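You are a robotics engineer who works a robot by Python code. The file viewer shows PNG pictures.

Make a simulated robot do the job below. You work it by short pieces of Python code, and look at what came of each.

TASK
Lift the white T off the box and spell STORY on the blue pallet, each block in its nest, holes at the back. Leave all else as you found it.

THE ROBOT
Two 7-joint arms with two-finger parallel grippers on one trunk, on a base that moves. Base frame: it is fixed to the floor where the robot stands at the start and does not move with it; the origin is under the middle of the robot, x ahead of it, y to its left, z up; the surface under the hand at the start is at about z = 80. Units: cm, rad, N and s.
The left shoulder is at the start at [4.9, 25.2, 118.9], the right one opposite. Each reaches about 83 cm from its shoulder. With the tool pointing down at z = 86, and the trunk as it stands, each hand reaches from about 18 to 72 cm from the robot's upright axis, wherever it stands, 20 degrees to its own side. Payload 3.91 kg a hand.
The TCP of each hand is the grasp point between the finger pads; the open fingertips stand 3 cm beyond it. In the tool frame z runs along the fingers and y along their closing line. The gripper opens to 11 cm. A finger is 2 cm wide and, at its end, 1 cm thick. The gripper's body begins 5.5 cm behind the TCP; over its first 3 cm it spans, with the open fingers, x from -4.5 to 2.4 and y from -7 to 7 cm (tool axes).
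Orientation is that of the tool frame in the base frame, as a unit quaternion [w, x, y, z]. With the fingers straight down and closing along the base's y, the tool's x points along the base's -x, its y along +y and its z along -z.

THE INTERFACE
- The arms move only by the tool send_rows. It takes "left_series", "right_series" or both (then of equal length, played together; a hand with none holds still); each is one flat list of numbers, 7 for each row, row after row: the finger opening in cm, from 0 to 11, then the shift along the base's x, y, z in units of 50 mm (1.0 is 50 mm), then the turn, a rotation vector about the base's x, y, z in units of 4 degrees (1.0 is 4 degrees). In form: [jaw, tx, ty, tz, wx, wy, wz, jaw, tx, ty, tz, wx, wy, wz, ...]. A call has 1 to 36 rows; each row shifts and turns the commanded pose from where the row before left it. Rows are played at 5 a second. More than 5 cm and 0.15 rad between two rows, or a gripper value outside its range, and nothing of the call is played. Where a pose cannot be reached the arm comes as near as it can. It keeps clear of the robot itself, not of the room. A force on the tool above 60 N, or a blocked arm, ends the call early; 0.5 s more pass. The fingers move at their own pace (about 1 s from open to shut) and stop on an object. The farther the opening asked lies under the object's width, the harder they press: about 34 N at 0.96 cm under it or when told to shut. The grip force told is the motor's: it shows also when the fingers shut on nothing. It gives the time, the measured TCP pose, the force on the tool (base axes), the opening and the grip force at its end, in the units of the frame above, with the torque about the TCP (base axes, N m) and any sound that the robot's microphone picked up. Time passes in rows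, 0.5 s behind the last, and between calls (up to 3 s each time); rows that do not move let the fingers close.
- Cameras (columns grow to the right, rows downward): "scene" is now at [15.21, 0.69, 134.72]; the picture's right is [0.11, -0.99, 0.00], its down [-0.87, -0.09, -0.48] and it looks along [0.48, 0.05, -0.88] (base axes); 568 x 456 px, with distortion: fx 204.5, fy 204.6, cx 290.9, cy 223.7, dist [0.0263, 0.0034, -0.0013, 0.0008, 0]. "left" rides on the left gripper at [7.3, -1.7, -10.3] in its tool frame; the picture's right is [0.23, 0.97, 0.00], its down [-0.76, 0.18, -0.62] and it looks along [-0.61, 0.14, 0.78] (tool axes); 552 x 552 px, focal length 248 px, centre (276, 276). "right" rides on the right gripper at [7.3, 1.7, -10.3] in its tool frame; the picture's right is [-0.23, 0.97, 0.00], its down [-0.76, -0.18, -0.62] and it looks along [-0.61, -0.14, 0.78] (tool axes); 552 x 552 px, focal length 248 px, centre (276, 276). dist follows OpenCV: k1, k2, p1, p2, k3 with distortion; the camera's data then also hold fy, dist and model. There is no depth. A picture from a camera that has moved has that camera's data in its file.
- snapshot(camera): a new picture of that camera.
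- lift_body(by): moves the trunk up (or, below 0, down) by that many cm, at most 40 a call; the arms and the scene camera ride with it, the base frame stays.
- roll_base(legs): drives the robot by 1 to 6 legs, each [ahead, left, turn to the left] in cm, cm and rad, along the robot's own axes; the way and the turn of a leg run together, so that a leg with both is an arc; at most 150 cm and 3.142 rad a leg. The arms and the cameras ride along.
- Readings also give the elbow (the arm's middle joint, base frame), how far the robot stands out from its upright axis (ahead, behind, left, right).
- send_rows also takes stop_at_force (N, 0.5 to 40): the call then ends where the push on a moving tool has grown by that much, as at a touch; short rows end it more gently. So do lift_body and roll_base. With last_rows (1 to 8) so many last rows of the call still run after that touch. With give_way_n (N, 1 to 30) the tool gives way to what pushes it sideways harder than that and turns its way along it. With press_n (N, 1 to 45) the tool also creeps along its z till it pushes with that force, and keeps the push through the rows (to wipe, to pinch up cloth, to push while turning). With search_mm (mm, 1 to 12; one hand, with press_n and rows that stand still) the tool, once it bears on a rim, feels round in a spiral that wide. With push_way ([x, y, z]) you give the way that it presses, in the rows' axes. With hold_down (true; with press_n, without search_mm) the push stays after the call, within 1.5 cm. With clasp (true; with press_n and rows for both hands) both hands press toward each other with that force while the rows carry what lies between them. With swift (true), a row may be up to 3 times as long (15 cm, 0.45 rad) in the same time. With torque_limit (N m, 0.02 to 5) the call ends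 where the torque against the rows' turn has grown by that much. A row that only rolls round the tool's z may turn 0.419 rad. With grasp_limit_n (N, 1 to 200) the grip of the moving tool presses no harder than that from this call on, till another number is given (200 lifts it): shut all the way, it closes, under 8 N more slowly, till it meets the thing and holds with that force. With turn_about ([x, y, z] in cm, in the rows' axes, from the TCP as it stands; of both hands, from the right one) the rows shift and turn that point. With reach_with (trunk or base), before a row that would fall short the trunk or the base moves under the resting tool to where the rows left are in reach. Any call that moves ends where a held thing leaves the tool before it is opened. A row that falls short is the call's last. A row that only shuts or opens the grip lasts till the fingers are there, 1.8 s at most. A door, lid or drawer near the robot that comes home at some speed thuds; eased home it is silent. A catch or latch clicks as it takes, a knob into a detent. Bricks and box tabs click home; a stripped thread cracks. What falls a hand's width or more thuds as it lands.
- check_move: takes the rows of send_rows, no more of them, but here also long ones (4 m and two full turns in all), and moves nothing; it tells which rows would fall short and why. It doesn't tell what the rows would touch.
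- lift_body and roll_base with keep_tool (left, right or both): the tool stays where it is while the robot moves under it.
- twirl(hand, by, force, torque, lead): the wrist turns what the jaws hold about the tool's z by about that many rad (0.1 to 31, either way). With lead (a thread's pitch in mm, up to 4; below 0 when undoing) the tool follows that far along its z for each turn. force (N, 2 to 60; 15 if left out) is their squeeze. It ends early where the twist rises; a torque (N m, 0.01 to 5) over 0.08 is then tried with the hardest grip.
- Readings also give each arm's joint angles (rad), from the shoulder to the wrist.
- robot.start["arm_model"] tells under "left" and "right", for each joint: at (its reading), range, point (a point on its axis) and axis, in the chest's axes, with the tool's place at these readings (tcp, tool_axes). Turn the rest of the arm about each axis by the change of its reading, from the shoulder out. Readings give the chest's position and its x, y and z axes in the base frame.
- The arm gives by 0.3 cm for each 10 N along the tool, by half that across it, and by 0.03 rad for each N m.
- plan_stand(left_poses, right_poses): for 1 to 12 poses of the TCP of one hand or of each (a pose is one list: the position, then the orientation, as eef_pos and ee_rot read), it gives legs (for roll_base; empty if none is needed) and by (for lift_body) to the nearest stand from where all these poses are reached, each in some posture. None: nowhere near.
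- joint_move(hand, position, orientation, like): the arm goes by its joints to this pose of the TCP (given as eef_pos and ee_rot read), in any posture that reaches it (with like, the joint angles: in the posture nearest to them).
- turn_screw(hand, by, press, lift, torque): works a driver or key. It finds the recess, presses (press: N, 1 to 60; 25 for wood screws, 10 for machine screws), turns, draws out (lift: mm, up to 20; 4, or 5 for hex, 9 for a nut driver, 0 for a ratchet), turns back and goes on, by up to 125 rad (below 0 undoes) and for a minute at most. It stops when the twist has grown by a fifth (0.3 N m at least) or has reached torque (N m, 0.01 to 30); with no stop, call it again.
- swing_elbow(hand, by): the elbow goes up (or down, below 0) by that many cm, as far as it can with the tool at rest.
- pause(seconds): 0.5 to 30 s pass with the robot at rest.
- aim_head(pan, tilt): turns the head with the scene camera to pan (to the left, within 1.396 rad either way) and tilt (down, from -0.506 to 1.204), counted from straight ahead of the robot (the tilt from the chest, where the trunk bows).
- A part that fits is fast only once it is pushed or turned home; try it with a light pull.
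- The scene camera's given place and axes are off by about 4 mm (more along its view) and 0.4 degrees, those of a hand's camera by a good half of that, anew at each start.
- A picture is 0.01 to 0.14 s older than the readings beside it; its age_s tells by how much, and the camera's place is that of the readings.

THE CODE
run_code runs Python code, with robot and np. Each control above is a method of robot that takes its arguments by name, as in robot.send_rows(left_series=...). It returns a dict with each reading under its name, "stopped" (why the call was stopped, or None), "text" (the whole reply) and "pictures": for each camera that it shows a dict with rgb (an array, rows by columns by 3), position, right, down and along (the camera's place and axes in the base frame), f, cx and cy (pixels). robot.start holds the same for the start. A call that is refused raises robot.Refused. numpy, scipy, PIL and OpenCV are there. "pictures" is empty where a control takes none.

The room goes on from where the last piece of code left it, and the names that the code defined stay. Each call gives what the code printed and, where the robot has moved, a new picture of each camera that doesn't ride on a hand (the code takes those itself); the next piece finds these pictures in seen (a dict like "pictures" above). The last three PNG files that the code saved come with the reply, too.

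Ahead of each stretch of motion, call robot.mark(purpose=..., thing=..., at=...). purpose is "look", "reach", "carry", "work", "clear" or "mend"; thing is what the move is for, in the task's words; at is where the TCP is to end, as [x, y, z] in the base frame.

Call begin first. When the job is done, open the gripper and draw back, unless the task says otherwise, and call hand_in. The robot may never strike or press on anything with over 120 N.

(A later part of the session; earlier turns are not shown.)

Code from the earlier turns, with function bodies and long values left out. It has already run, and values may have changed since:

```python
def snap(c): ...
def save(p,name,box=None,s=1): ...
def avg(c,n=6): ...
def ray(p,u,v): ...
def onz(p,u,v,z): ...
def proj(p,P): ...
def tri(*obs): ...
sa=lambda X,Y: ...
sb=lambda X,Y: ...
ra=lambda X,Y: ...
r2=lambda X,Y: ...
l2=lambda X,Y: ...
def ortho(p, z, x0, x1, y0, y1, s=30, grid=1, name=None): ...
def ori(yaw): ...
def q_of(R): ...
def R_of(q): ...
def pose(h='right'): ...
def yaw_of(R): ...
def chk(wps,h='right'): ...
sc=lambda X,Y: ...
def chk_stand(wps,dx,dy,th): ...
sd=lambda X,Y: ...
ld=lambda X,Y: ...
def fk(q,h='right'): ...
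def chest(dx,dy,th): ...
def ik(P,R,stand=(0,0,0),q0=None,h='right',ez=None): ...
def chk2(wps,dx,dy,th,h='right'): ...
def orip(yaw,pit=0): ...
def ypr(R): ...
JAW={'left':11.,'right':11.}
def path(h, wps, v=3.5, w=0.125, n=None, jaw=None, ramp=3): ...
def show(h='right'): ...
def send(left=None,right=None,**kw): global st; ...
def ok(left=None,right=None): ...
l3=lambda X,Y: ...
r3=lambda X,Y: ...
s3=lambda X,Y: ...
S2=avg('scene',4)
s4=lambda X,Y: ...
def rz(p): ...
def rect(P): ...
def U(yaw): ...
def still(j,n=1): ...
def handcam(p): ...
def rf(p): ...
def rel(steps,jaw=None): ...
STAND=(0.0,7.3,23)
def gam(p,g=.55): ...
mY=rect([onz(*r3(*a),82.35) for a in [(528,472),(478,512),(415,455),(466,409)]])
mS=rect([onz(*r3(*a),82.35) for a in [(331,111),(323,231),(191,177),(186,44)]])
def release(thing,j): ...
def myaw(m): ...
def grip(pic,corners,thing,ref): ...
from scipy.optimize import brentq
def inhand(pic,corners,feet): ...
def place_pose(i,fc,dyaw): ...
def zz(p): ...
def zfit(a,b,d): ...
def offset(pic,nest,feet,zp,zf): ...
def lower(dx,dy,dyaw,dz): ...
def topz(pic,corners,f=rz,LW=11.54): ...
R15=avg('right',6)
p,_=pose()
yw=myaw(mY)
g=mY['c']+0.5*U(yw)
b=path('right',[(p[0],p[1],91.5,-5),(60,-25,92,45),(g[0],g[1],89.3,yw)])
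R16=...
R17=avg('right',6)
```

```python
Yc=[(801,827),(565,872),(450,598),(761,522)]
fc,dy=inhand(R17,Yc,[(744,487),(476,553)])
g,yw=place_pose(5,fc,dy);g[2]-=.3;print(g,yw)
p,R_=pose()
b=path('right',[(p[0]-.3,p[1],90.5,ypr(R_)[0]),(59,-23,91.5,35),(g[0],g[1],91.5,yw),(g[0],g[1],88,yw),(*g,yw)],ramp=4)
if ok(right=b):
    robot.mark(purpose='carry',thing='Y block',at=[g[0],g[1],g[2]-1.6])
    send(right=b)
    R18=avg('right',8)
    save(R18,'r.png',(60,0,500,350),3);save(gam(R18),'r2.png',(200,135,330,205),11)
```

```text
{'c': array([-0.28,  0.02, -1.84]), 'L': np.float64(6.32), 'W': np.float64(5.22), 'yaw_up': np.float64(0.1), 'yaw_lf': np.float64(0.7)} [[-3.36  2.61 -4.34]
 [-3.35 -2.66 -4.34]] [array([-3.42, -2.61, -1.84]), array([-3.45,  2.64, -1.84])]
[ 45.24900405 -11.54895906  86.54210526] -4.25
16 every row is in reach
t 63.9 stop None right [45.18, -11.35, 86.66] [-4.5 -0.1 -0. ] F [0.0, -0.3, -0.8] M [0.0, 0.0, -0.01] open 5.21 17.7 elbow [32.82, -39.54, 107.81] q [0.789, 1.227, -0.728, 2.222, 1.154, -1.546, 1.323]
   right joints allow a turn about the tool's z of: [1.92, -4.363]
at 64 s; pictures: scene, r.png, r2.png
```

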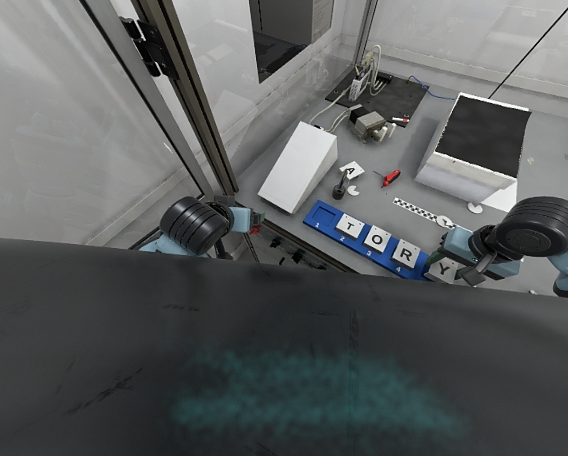

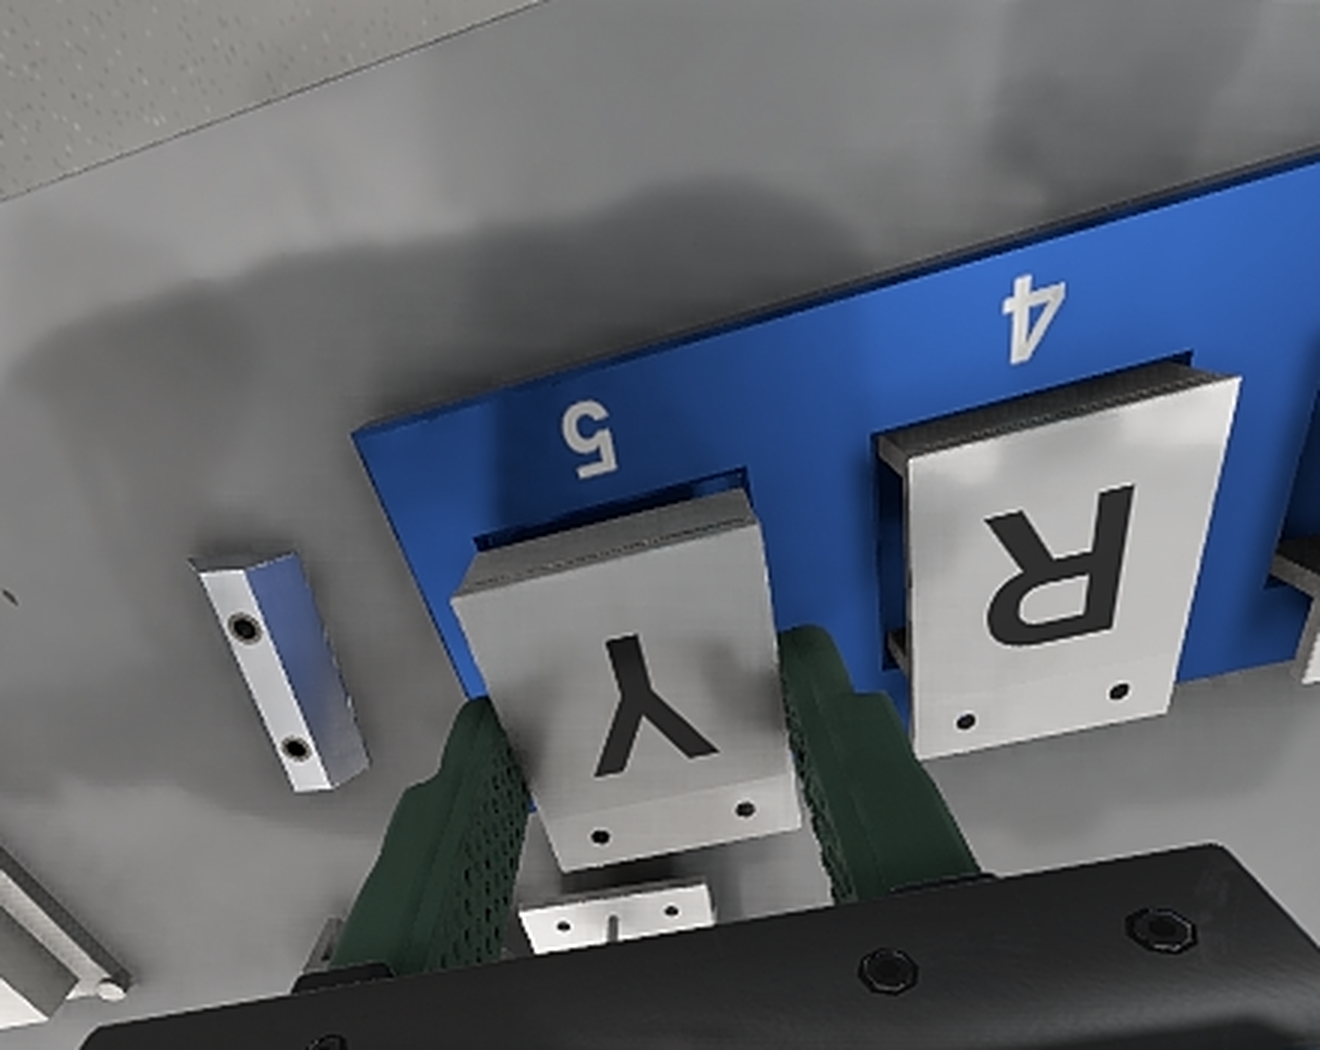

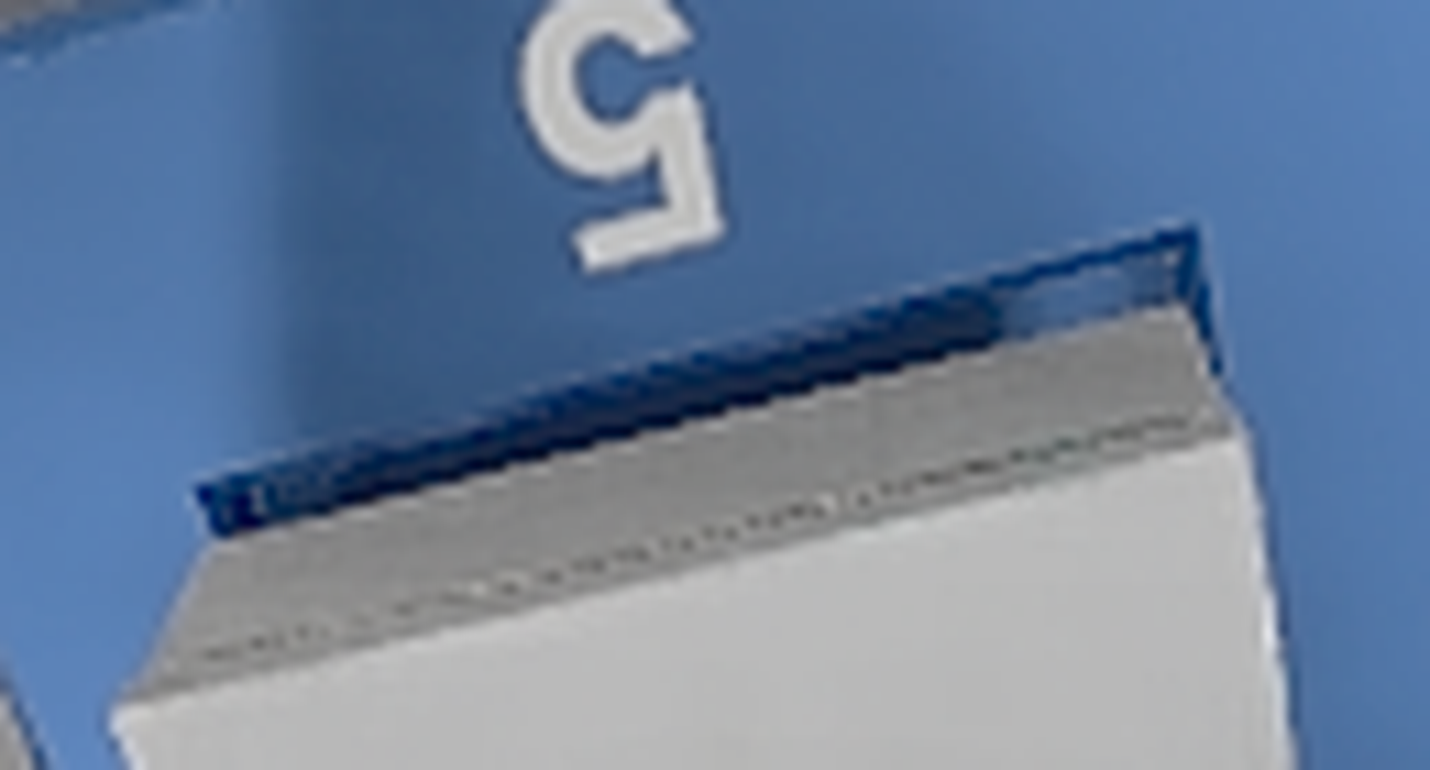

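```python
mr=topz(R18,[(1168,712),(915,760),(908,458),(1241,376)]);my=topz(R18,[(801,828),(565,873),(451,598),(761,523)]);print(mr,my)
d,da=offset(R18,[(1199,224),(189,485)],[(1184,301),(213,542)],mr['c'][2]-1.9,my['c'][2]-2.5)
```

```text
{'c': array([45.45, -3.32, 82.98]), 'L': np.float64(6.31), 'W': np.float64(5.23), 'yaw_up': np.float64(-4.0), 'yaw_lf': np.float64(-4.1)} {'c': array([ 44.83, -11.28,  84.7 ]), 'L': np.float64(6.33), 'W': np.float64(5.21), 'yaw_up': np.float64(-4.3), 'yaw_lf': np.float64(-3.7)}
nest [[ 41.87  -8.28  81.08]
 [ 41.49 -14.03  81.08]] 5.76 -3.9 foot [[ 41.93  -8.49  82.2 ]
 [ 41.55 -13.69  82.2 ]] 5.21 -4.2 shift [ 0.16 -0.09 -1.12]
at 64 s; pictures: none, as the robot has not moved
```

```python
THING='Y block';lower(.15,-.08,.2,1.72)
R19=avg('right',6)
save(R19,'r.png',(60,0,500,350),3);save(gam(R19),'r2.png',(200,135,330,205),11)
```

```text
t 66.4 stop stopped in row 9 (right hand): the force on the tool changed by as much as was asked; the commanded pose now lies on the row's line, as far along as the tool got right [45.24, -11.39, 84.91] [-4.4 -0.2  0.1] F [-0.9, 0.5, -0.7] M [0.03, 0.03, -0.02] open 5.21 18.1 elbow [32.81, -39.4, 107.4] q [0.759, 1.216, -0.742, 2.192, 1.119, -1.506, 1.306]
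   right joints allow a turn about the tool's z of: [1.92, -4.363]
   stopped in row 9 (right hand): the force on the tool changed by as much as was asked; the commanded pose now lies on the row's line, as far along as the tool got
at 66 s; pictures: scene, r.png, r2.png
```

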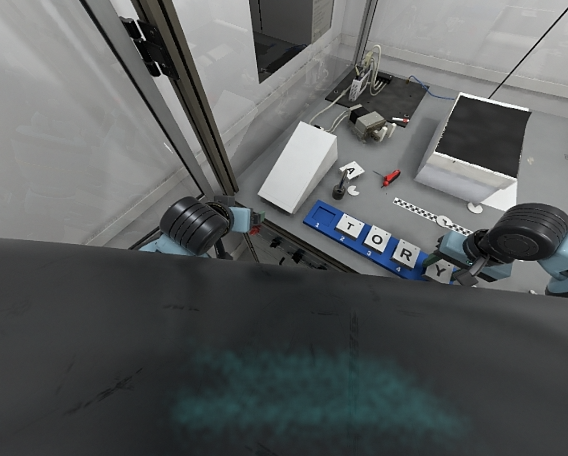

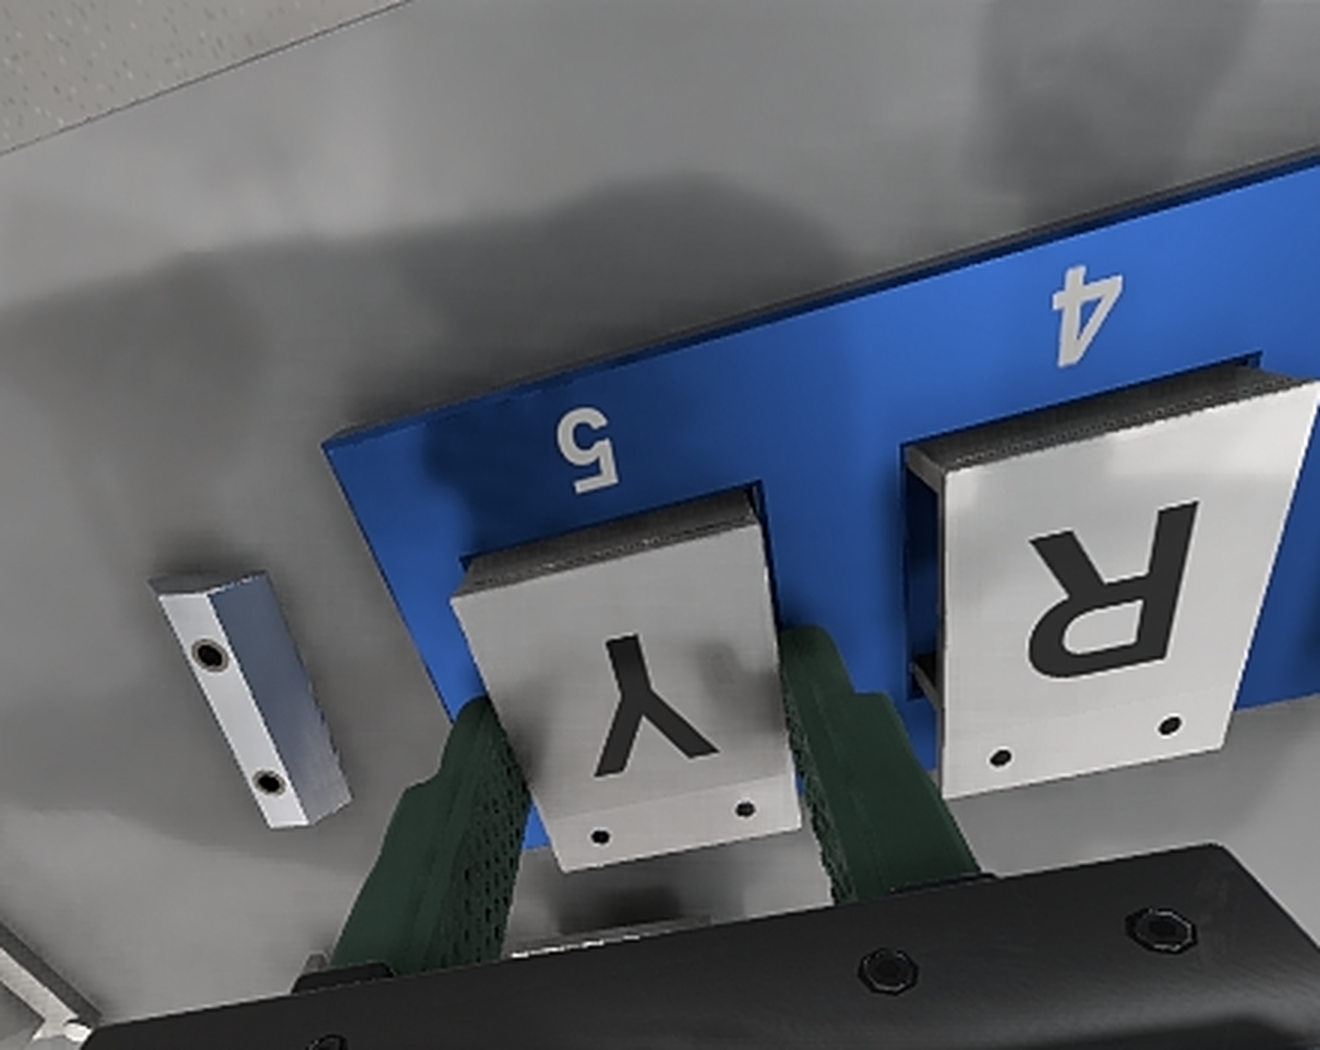

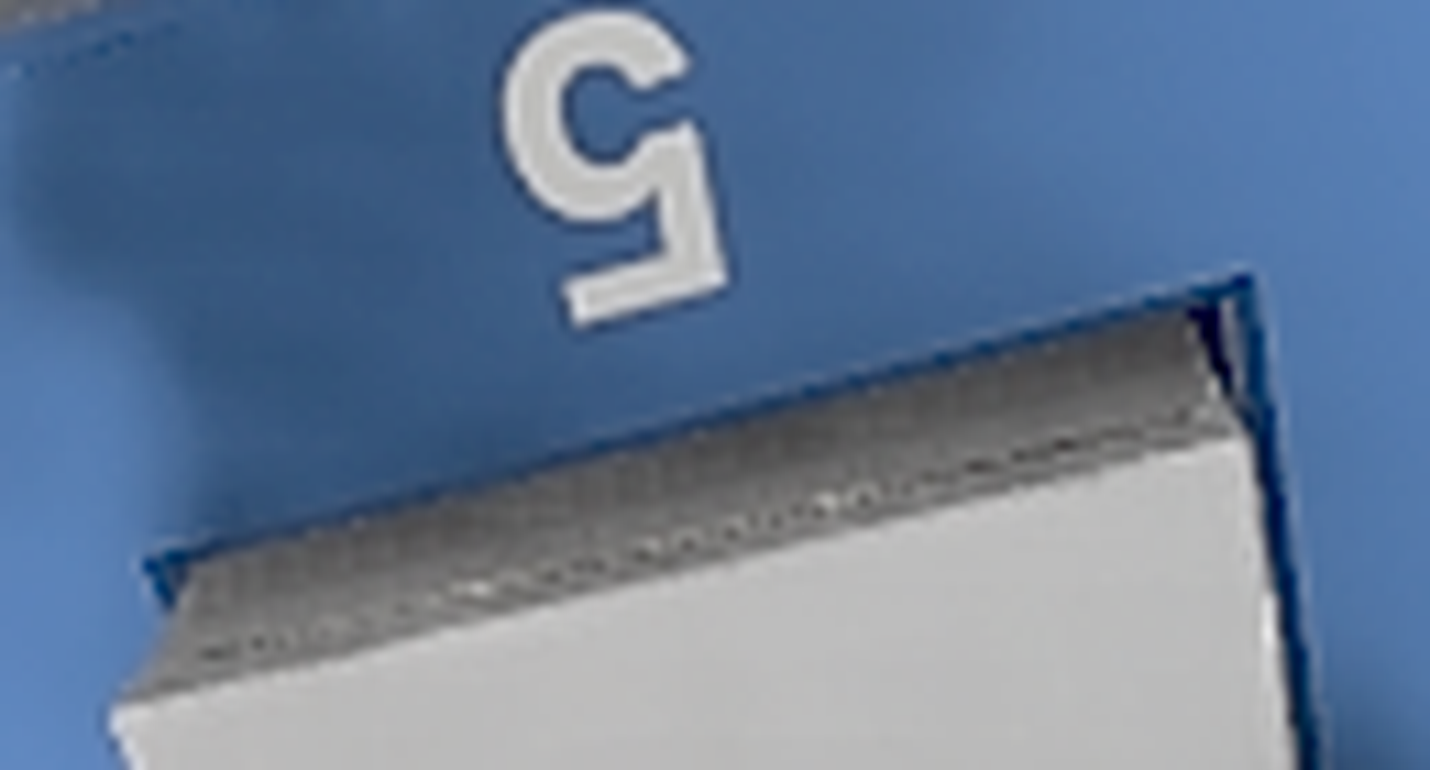

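```python
print('glass foot',onz(*r3(18,560),80).round(1),onz(*r3(12,360),80).round(1),onz(*s3(1240,440),80).round(1))
release('Y block',6.6)
p,_=pose();yw=myaw(mS);g=mS['c']+0.5*U(yw)
b=path('right',[(p[0]+.3,p[1],91.5,-4.4),(61,-24,93,45),(g[0],g[1],89.5,yw)]);b[5:,0]=7.6
def worst(b):
    C,A=chest(*STAND);sh=A@np.array([2,-25.2,0])+C;P=pose()[0].copy();out=[]
    for r in b:
        P=P+5*r[1:4];w=P+[0,0,19];d=np.linalg.norm(w-sh);u=(w-sh)/d;a=(d*d+33.4**2-31.2**2)/(2*d);h=np.sqrt(33.4**2-a*a)
        o=np.cross(u,[0,0,1]);o/=np.linalg.norm(o);e=sh+a*u+h*o;out.append((round(np.linalg.norm(e[:2]-[np.clip(e[0],32,37),-54.3]),1),e.round(1)))
    return min(out,key=lambda x:x[0])
print(worst(b))
if worst(b)[0]>10 and ok(right=b):
    robot.mark(purpose='reach',thing='S block',at=[g[0],g[1],84.1])
    send(right=b)
    R20=avg('right',4)
    save(R20,'r.png',(60,0,500,350),3)
```

```text
glass foot [102.  -61.4  80. ] [ 81.3 -59.3  80. ] [ 73.6 -58.   80. ]
t 66.9 stop None right [45.46, -11.61, 84.87] [-4.4 -0.2  0.1] F [0.7, -0.7, -0.1] M [-0.03, -0.02, 0.0] open 6.59 0.0 elbow [32.35, -39.37, 107.07] q [0.759, 1.218, -0.742, 2.192, 1.121, -1.504, 1.304]
   right joints allow a turn about the tool's z of: [1.92, -4.363]
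(np.float64(11.6), array([ 30.4, -42.8, 113.9]))
17 every row is in reach
t 70.8 stop None right [61.02, -44.27, 89.8] [96.2  0.1 -0.2] F [-0.3, 1.0, 0.0] M [0.0, 0.01, 0.0] open 7.61 0.1 elbow [30.81, -42.9, 115.44] q [0.787, 1.478, -0.623, 1.176, 1.573, -1.347, -1.627]
   right joints allow a turn about the tool's z of: [4.538, -1.396]
at 71 s; pictures: scene, r.png
```

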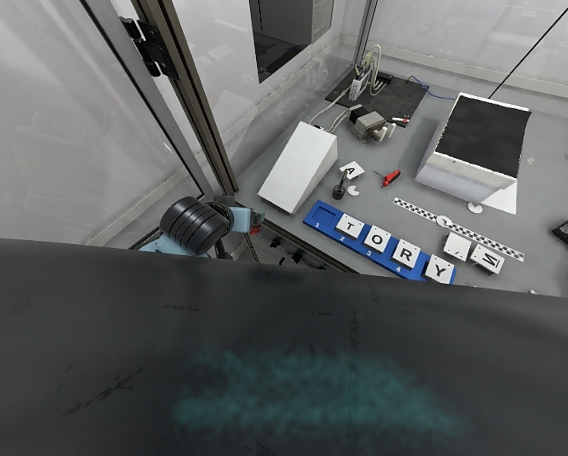

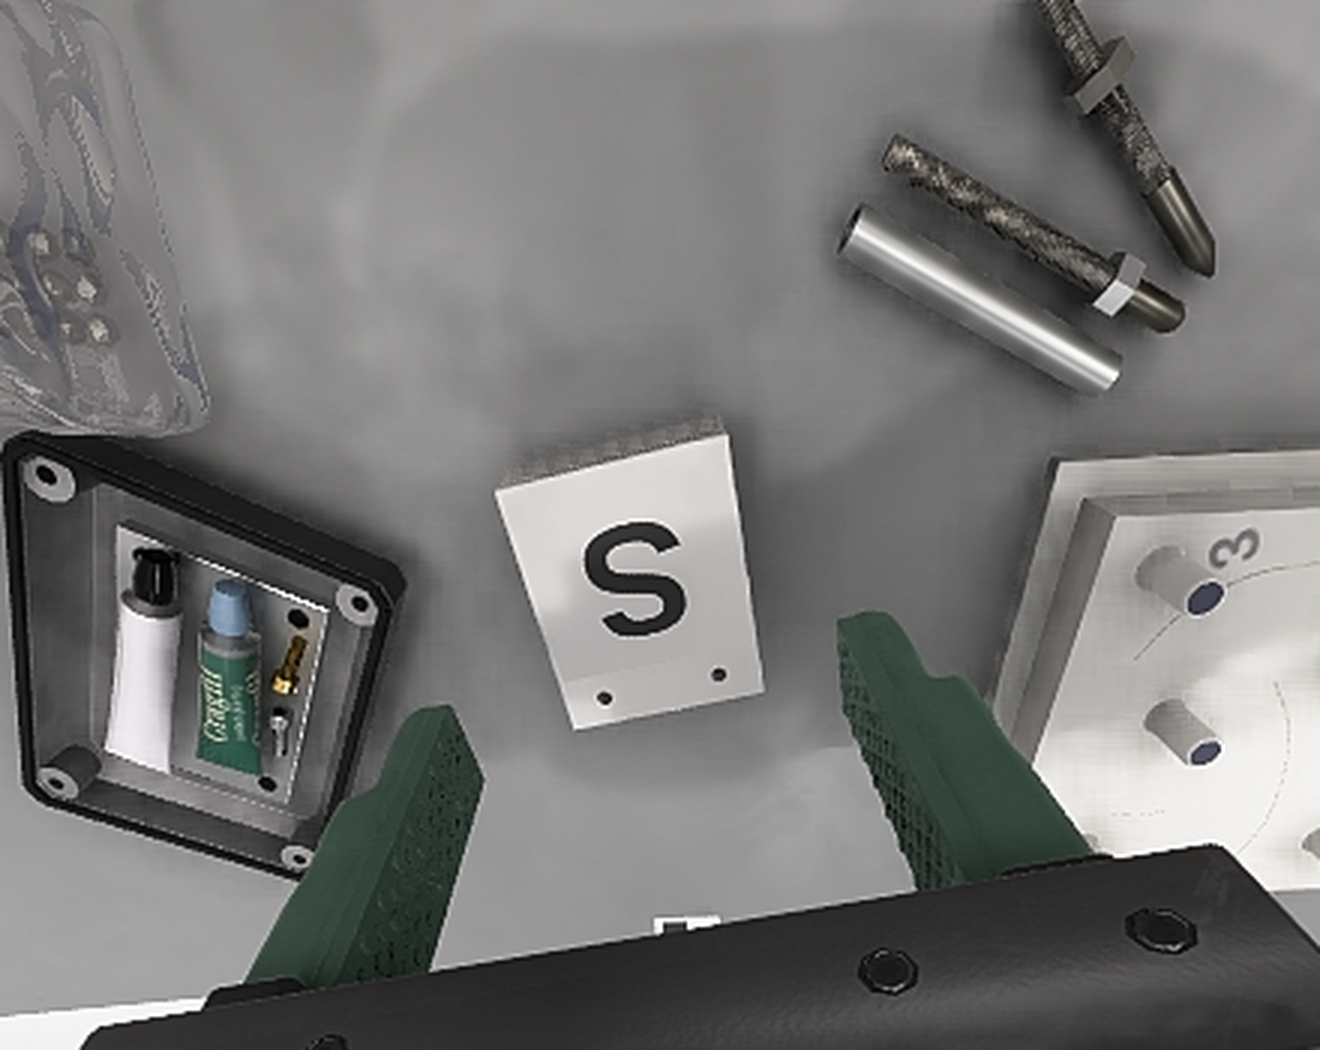

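```python
print('tray',onz(*rz(R20)(397,588),82).round(1))
JAW['right']=7.0
grip(R20,[(764,690),(575,730),(495,492),(727,434)],'S block',mS)
R21=avg('right',6);save(R21,'r.png',(60,0,500,350),3)
```

```text
tray [ 67.2 -45.8  82. ]
{'c': array([ 61.28, -44.86,  82.35]), 'L': np.float64(6.26), 'W': np.float64(5.22), 'yaw_up': np.float64(95.8), 'yaw_lf': np.float64(96.3)}
6 every row is in reach
t 73.5 stop None right [61.25, -44.38, 83.8] [95.8  0.   0.2] F [-0.2, 0.2, 0.8] M [-0.02, -0.02, -0.01] open 7.03 0.0 elbow [32.08, -41.29, 111.66] q [0.78, 1.36, -0.639, 1.058, 1.504, -1.288, -1.667]
   right joints allow a turn about the tool's z of: [4.538, -1.222]
t 74.7 stop None right [61.26, -44.36, 83.79] [95.8  0.   0.2] F [-0.1, 0.1, 0.2] M [-0.01, -0.01, 0.01] open 5.2 17.6 elbow [32.08, -41.29, 111.66] q [0.78, 1.36, -0.639, 1.059, 1.504, -1.288, -1.667]
   right joints allow a turn about the tool's z of: [4.538, -1.222]
at 75 s; pictures: scene, r.png
```

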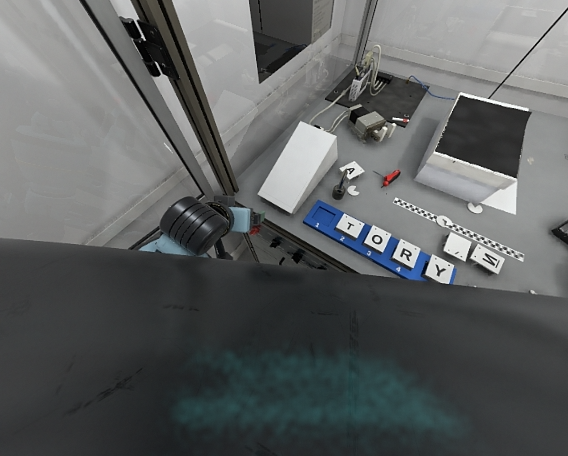

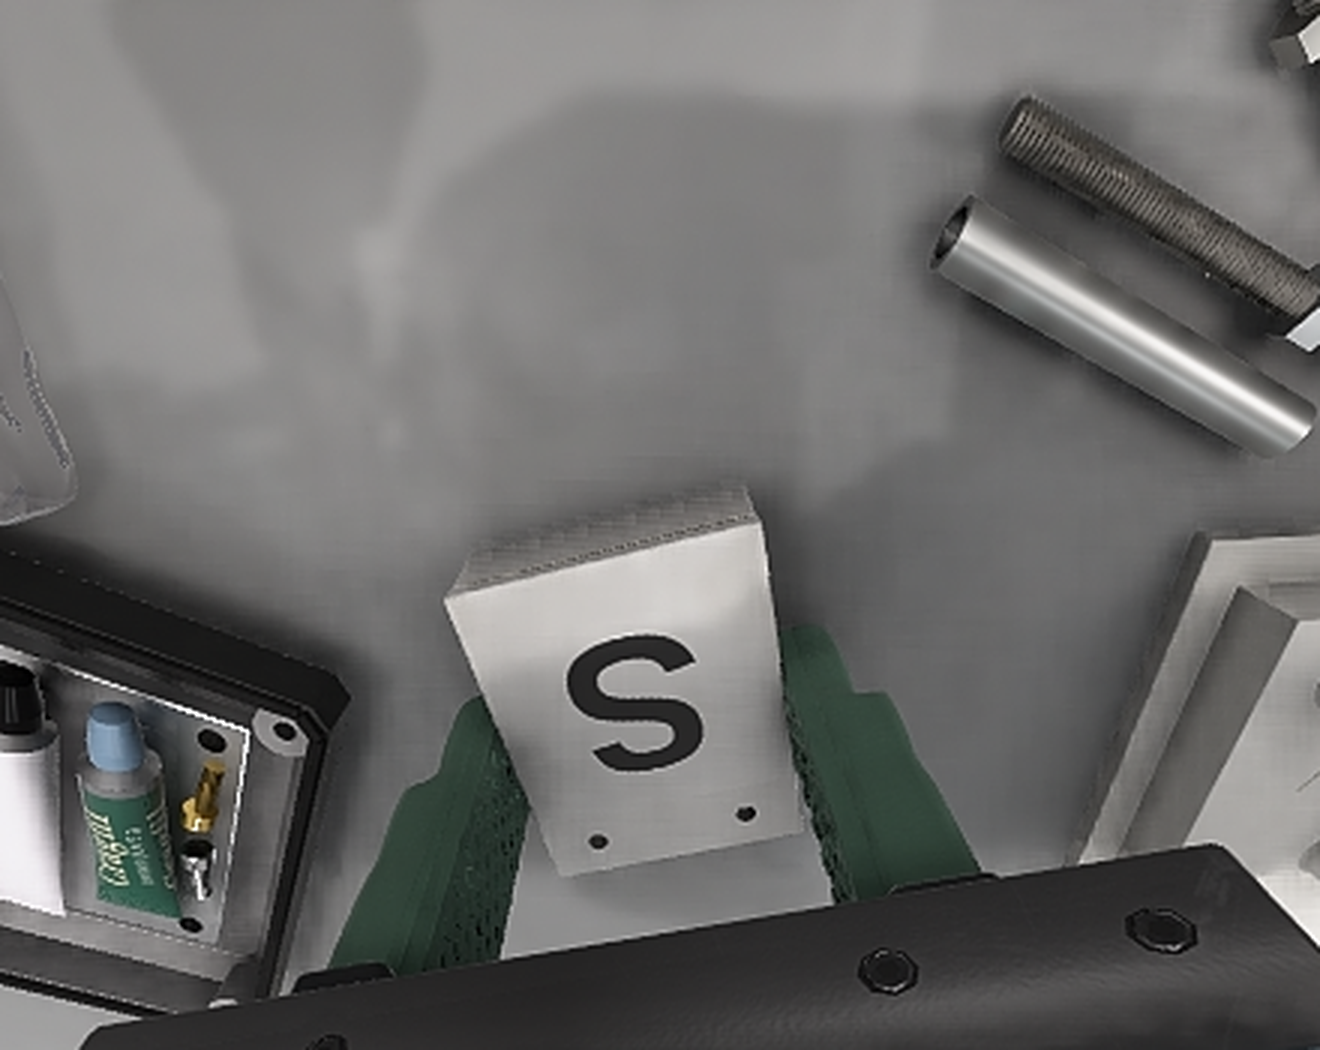

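```python
Sc=[(803,833),(562,878),(444,599),(762,521)]
fc,dy=inhand(R21,Sc,[(745,485),(471,553)])
g,yw=place_pose(1,fc,dy);g[2]-=.45;print(g,yw)
p,R_=pose()
b=path('right',[(p[0],p[1]+.2,91,ypr(R_)[0]),(61,-23,93,60),(49,2,92.5,15),(g[0],g[1],92,yw),(g[0],g[1],88,yw),(*g,yw)],v=4,ramp=4)
print(worst(b))
if worst(b)[0]>10 and ok(right=b):
    robot.mark(purpose='carry',thing='S block',at=[g[0],g[1],g[2]-1.5])
    send(right=b)
    R22=avg('right',8)
    save(R22,'r.png',(60,0,500,350),3);save(gam(R22),'r2.png',(200,135,330,205),11)
```

```text
{'c': array([-0.53, -0.1 , -1.52]), 'L': np.float64(6.33), 'W': np.float64(5.21), 'yaw_up': np.float64(0.1), 'yaw_lf': np.float64(0.6)} [[-3.62  2.49 -4.02]
 [-3.61 -2.78 -4.02]] [array([-3.67, -2.73, -1.52]), array([-3.71,  2.51, -1.52])]
[47.65555864 20.78536813 86.07068966] -4.2
(np.float64(11.6), array([ 30.5, -42.7, 114.1]))
23 every row is in reach
t 79.7 stop None right [47.79, 20.85, 86.05] [-4.4  0.  -0.1] F [-0.4, 0.3, -1.3] M [0.03, 0.0, -0.01] open 5.2 18.4 elbow [43.38, -9.59, 103.49] q [1.424, 0.304, -1.269, 1.522, 1.075, -1.669, 1.593]
   right joints allow a turn about the tool's z of: [1.745, -4.712]
at 80 s; pictures: scene, r.png, r2.png
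```

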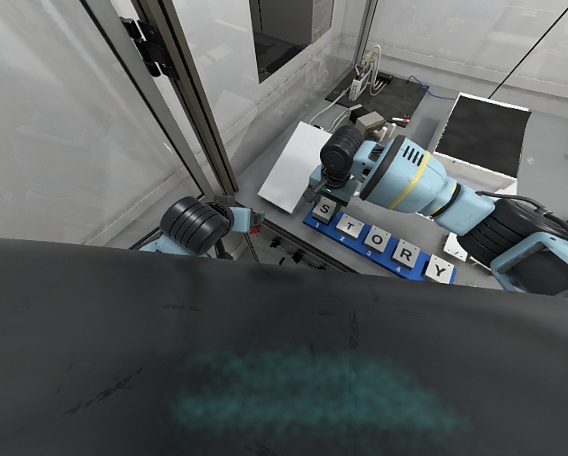

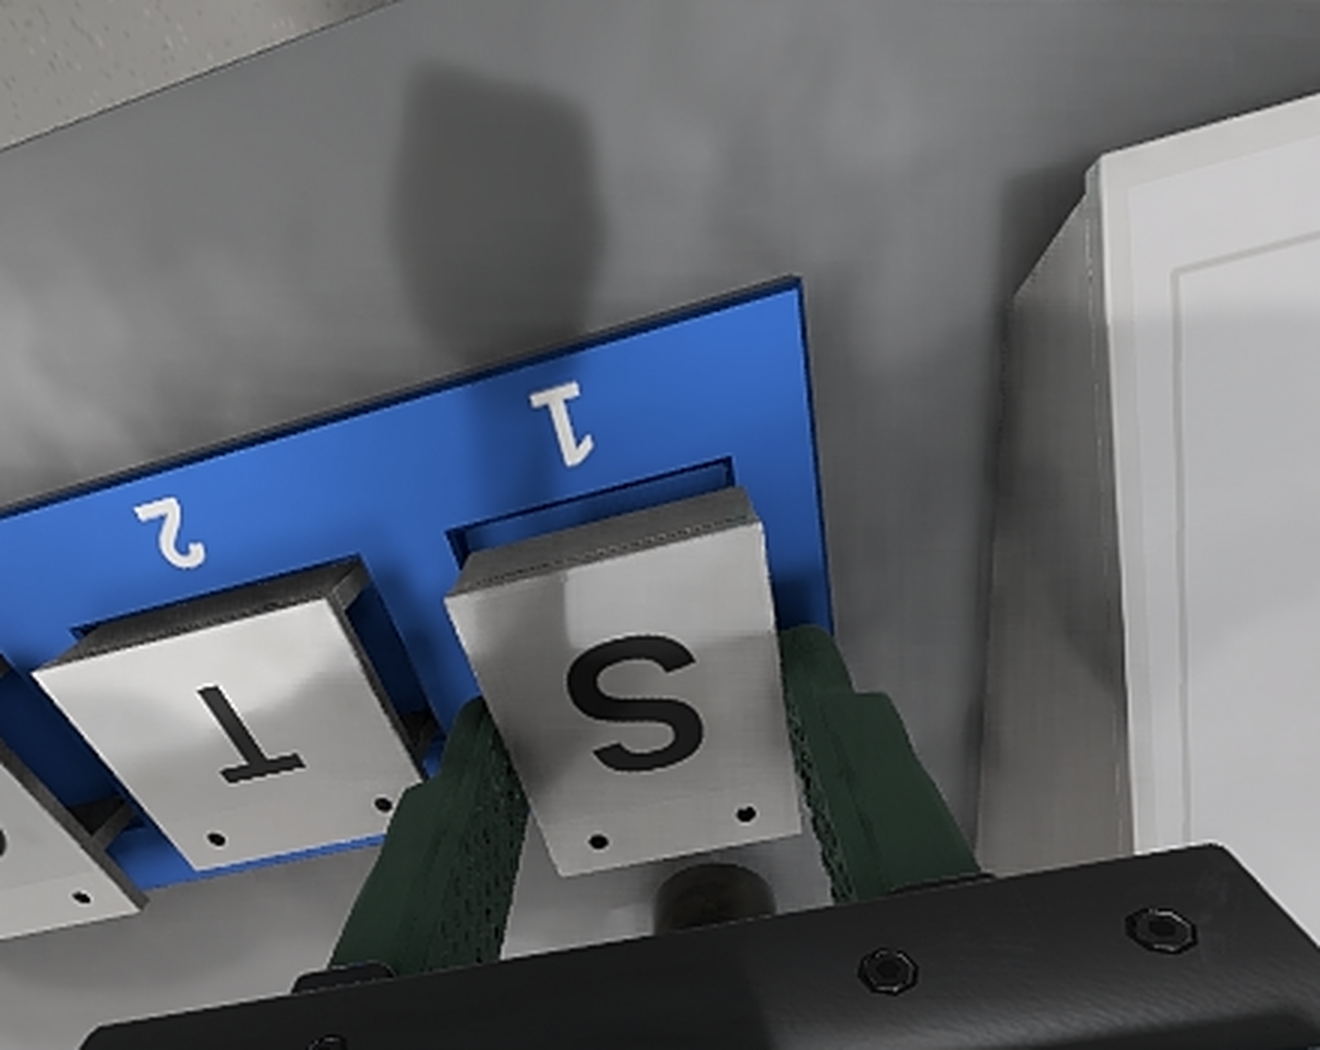

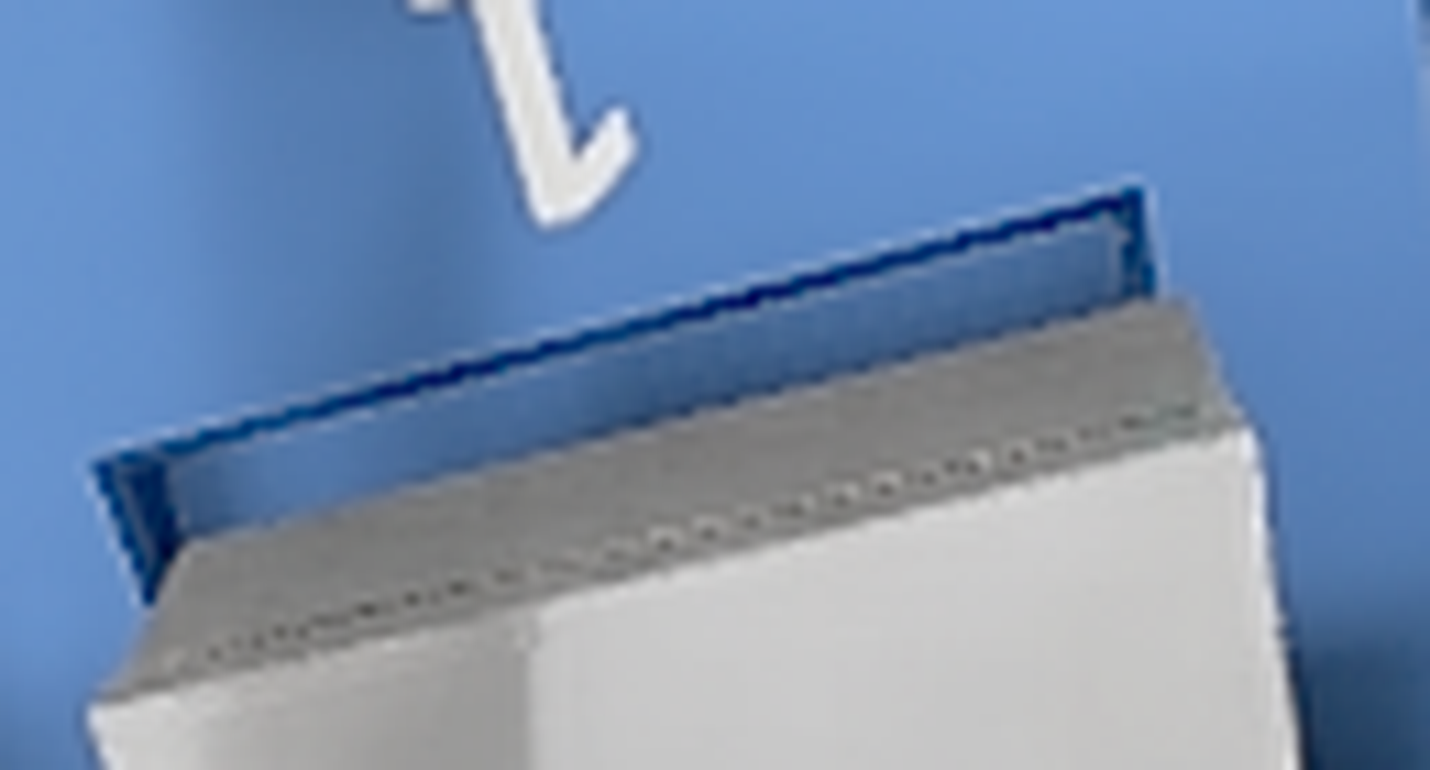

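```python
ms=topz(R22,Sc);nest=[(1145,184),(88,463)];zp=zfit(zz(R22)(*nest[0]),zz(R22)(*nest[1]),5.75);print(ms,zp,zfit(rz(R22)(328,597),rz(R22)(32,673),6.3))
d,da=offset(R22,nest,[(1189,296),(184,545)],zp,ms['c'][2]-2.5)
```

```text
{'c': array([47.32, 20.89, 84.42]), 'L': np.float64(6.32), 'W': np.float64(5.22), 'yaw_up': np.float64(-4.1), 'yaw_lf': np.float64(-3.6)} 81.21907448971118 83.26425364044049
nest [[44.03 23.62 81.22]
 [43.67 17.88 81.22]] 5.75 -3.6 foot [[44.43 23.69 81.92]
 [44.05 18.41 81.92]] 5.29 -4.1 shift [-0.17 -0.31 -0.7 ]
at 80 s; pictures: none, as the robot has not moved
```

```python
robot.mark(purpose='carry',thing='S block',at=[47.64,20.55,84.7])
send(right=rel([(-.1,-.2,-.15,.2),(-.05,-.1,-.2,.1),(0,0,-.25),(0,0,-.25),(0,0,-.25)]+[(0,0,-.15)]*5),stop_at_force=7)
R23=avg('right',6)
save(R23,'r.png',(0,0,552,350),2.6);save(gam(R23),'r2.png',(200,135,330,205),11)
```

```text
t 82.3 stop stopped in row 10 (right hand): the force on the tool changed by as much as was asked; the commanded pose now lies on the row's line, as far along as the tool got right [47.69, 20.6, 84.62] [-3.8 -0.1 -0.2] F [-0.4, -1.1, 0.5] M [0.03, -0.04, 0.0] open 5.2 16.8 elbow [43.19, -10.17, 103.38] q [1.414, 0.314, -1.295, 1.518, 1.07, -1.634, 1.583]
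   right joints allow a turn about the tool's z of: [1.745, -4.712]
   stopped in row 10 (right hand): the force on the tool changed by as much as was asked; the commanded pose now lies on the row's line, as far along as the tool got
at 82 s; pictures: scene, r.png, r2.png
```

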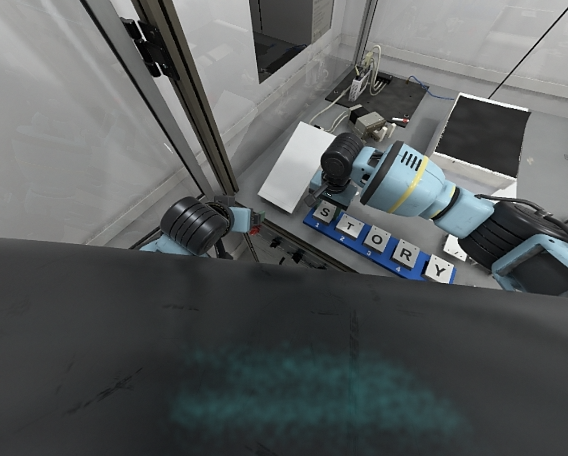

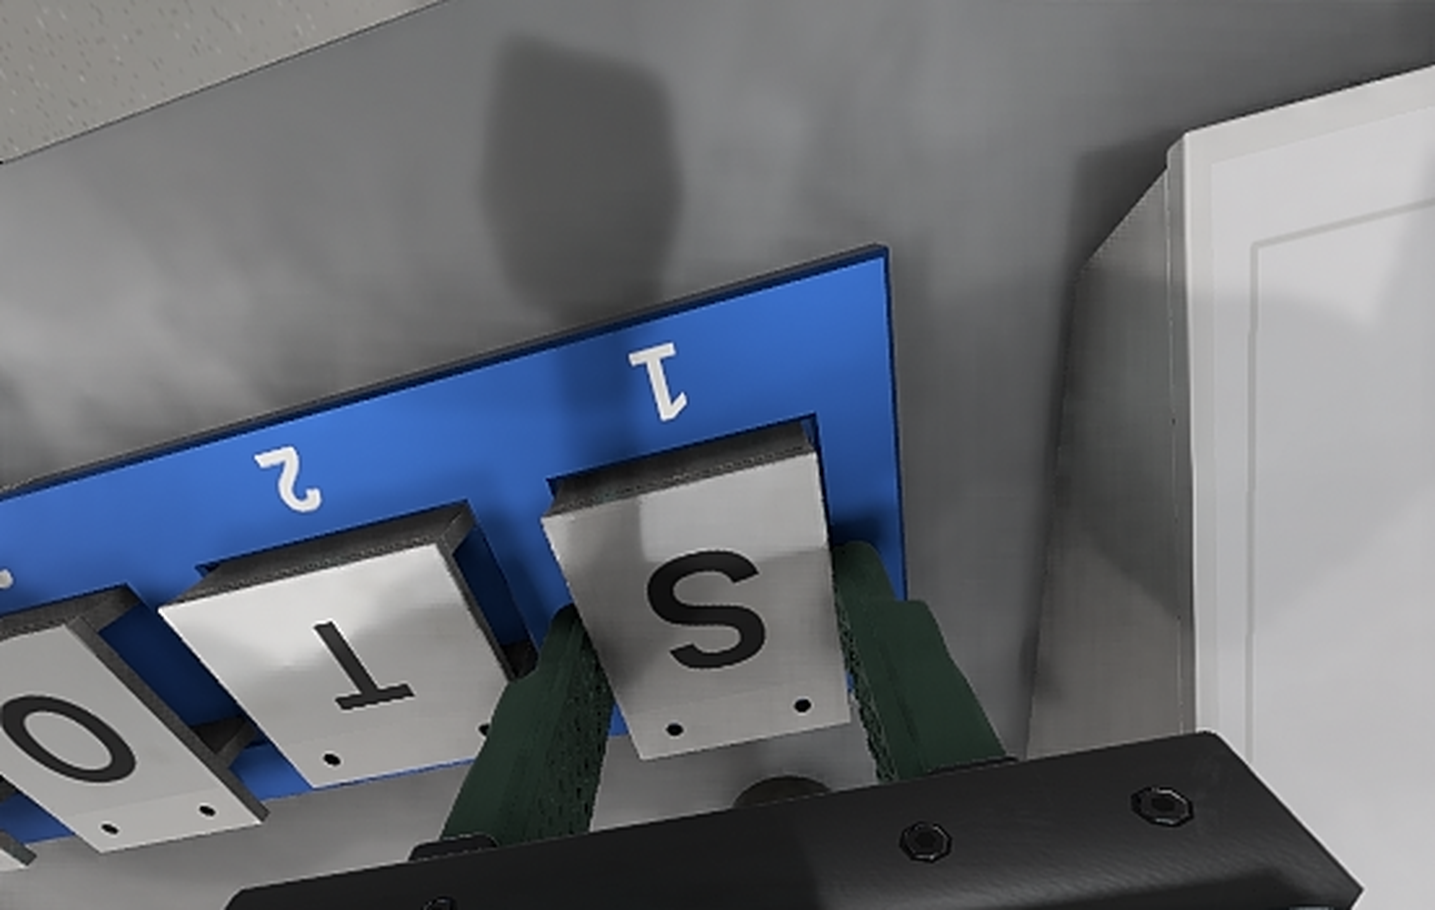

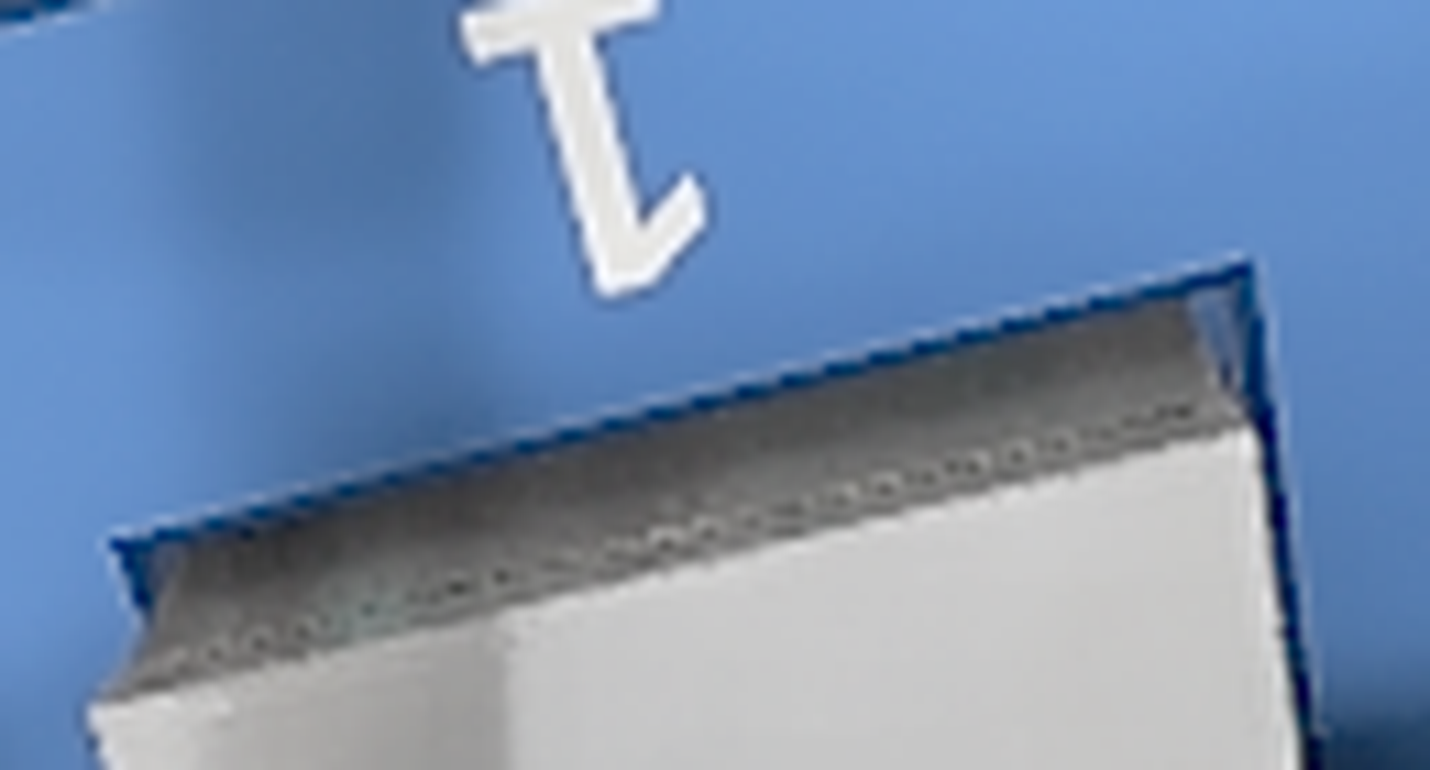

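```python
release('S block',6.2)
p,R_=pose()
b=path('right',[(p[0],p[1],97,-3.8),(44,5,103,-3.8)]);b[4:,0]=11
if ok(right=b):
    robot.mark(purpose='clear',thing='blue pallet',at=[44,5,103])
    send(right=b)
    R24=avg('right',6);S24=avg('scene',4)
    save(R24,'r.png',(0,60,552,350),2.7);save(S24,'s.png',(200,60,568,310),4)
    df=np.abs(S24['rgb'].astype(int)-S2['rgb']).astype(np.uint8);save({'rgb':np.clip(df.astype(int)*2,0,255).astype(np.uint8)},'d.png',(200,60,568,310),3)
```

```text
t 82.9 stop None right [47.55, 20.5, 84.69] [-3.8 -0.1 -0.2] F [-0.5, 0.1, 1.2] M [0.02, -0.04, -0.03] open 6.2 0.1 elbow [43.19, -10.17, 103.38] q [1.412, 0.316, -1.295, 1.524, 1.07, -1.634, 1.587]
   right joints allow a turn about the tool's z of: [1.745, -4.712]
10 every row is in reach
t 85.4 stop None right [44.04, 5.12, 102.93] [-3.8  0.1  0.1] F [0.0, 0.2, 0.2] M [-0.02, 0.03, 0.03] open 11.01 0.1 elbow [45.57, -25.04, 114.99] q [1.756, 0.813, -1.255, 2.155, 1.564, -1.791, 1.787]
   right joints allow a turn about the tool's z of: [1.222, -4.712]
at 85 s; pictures: scene, r.png, s.png, d.png
```

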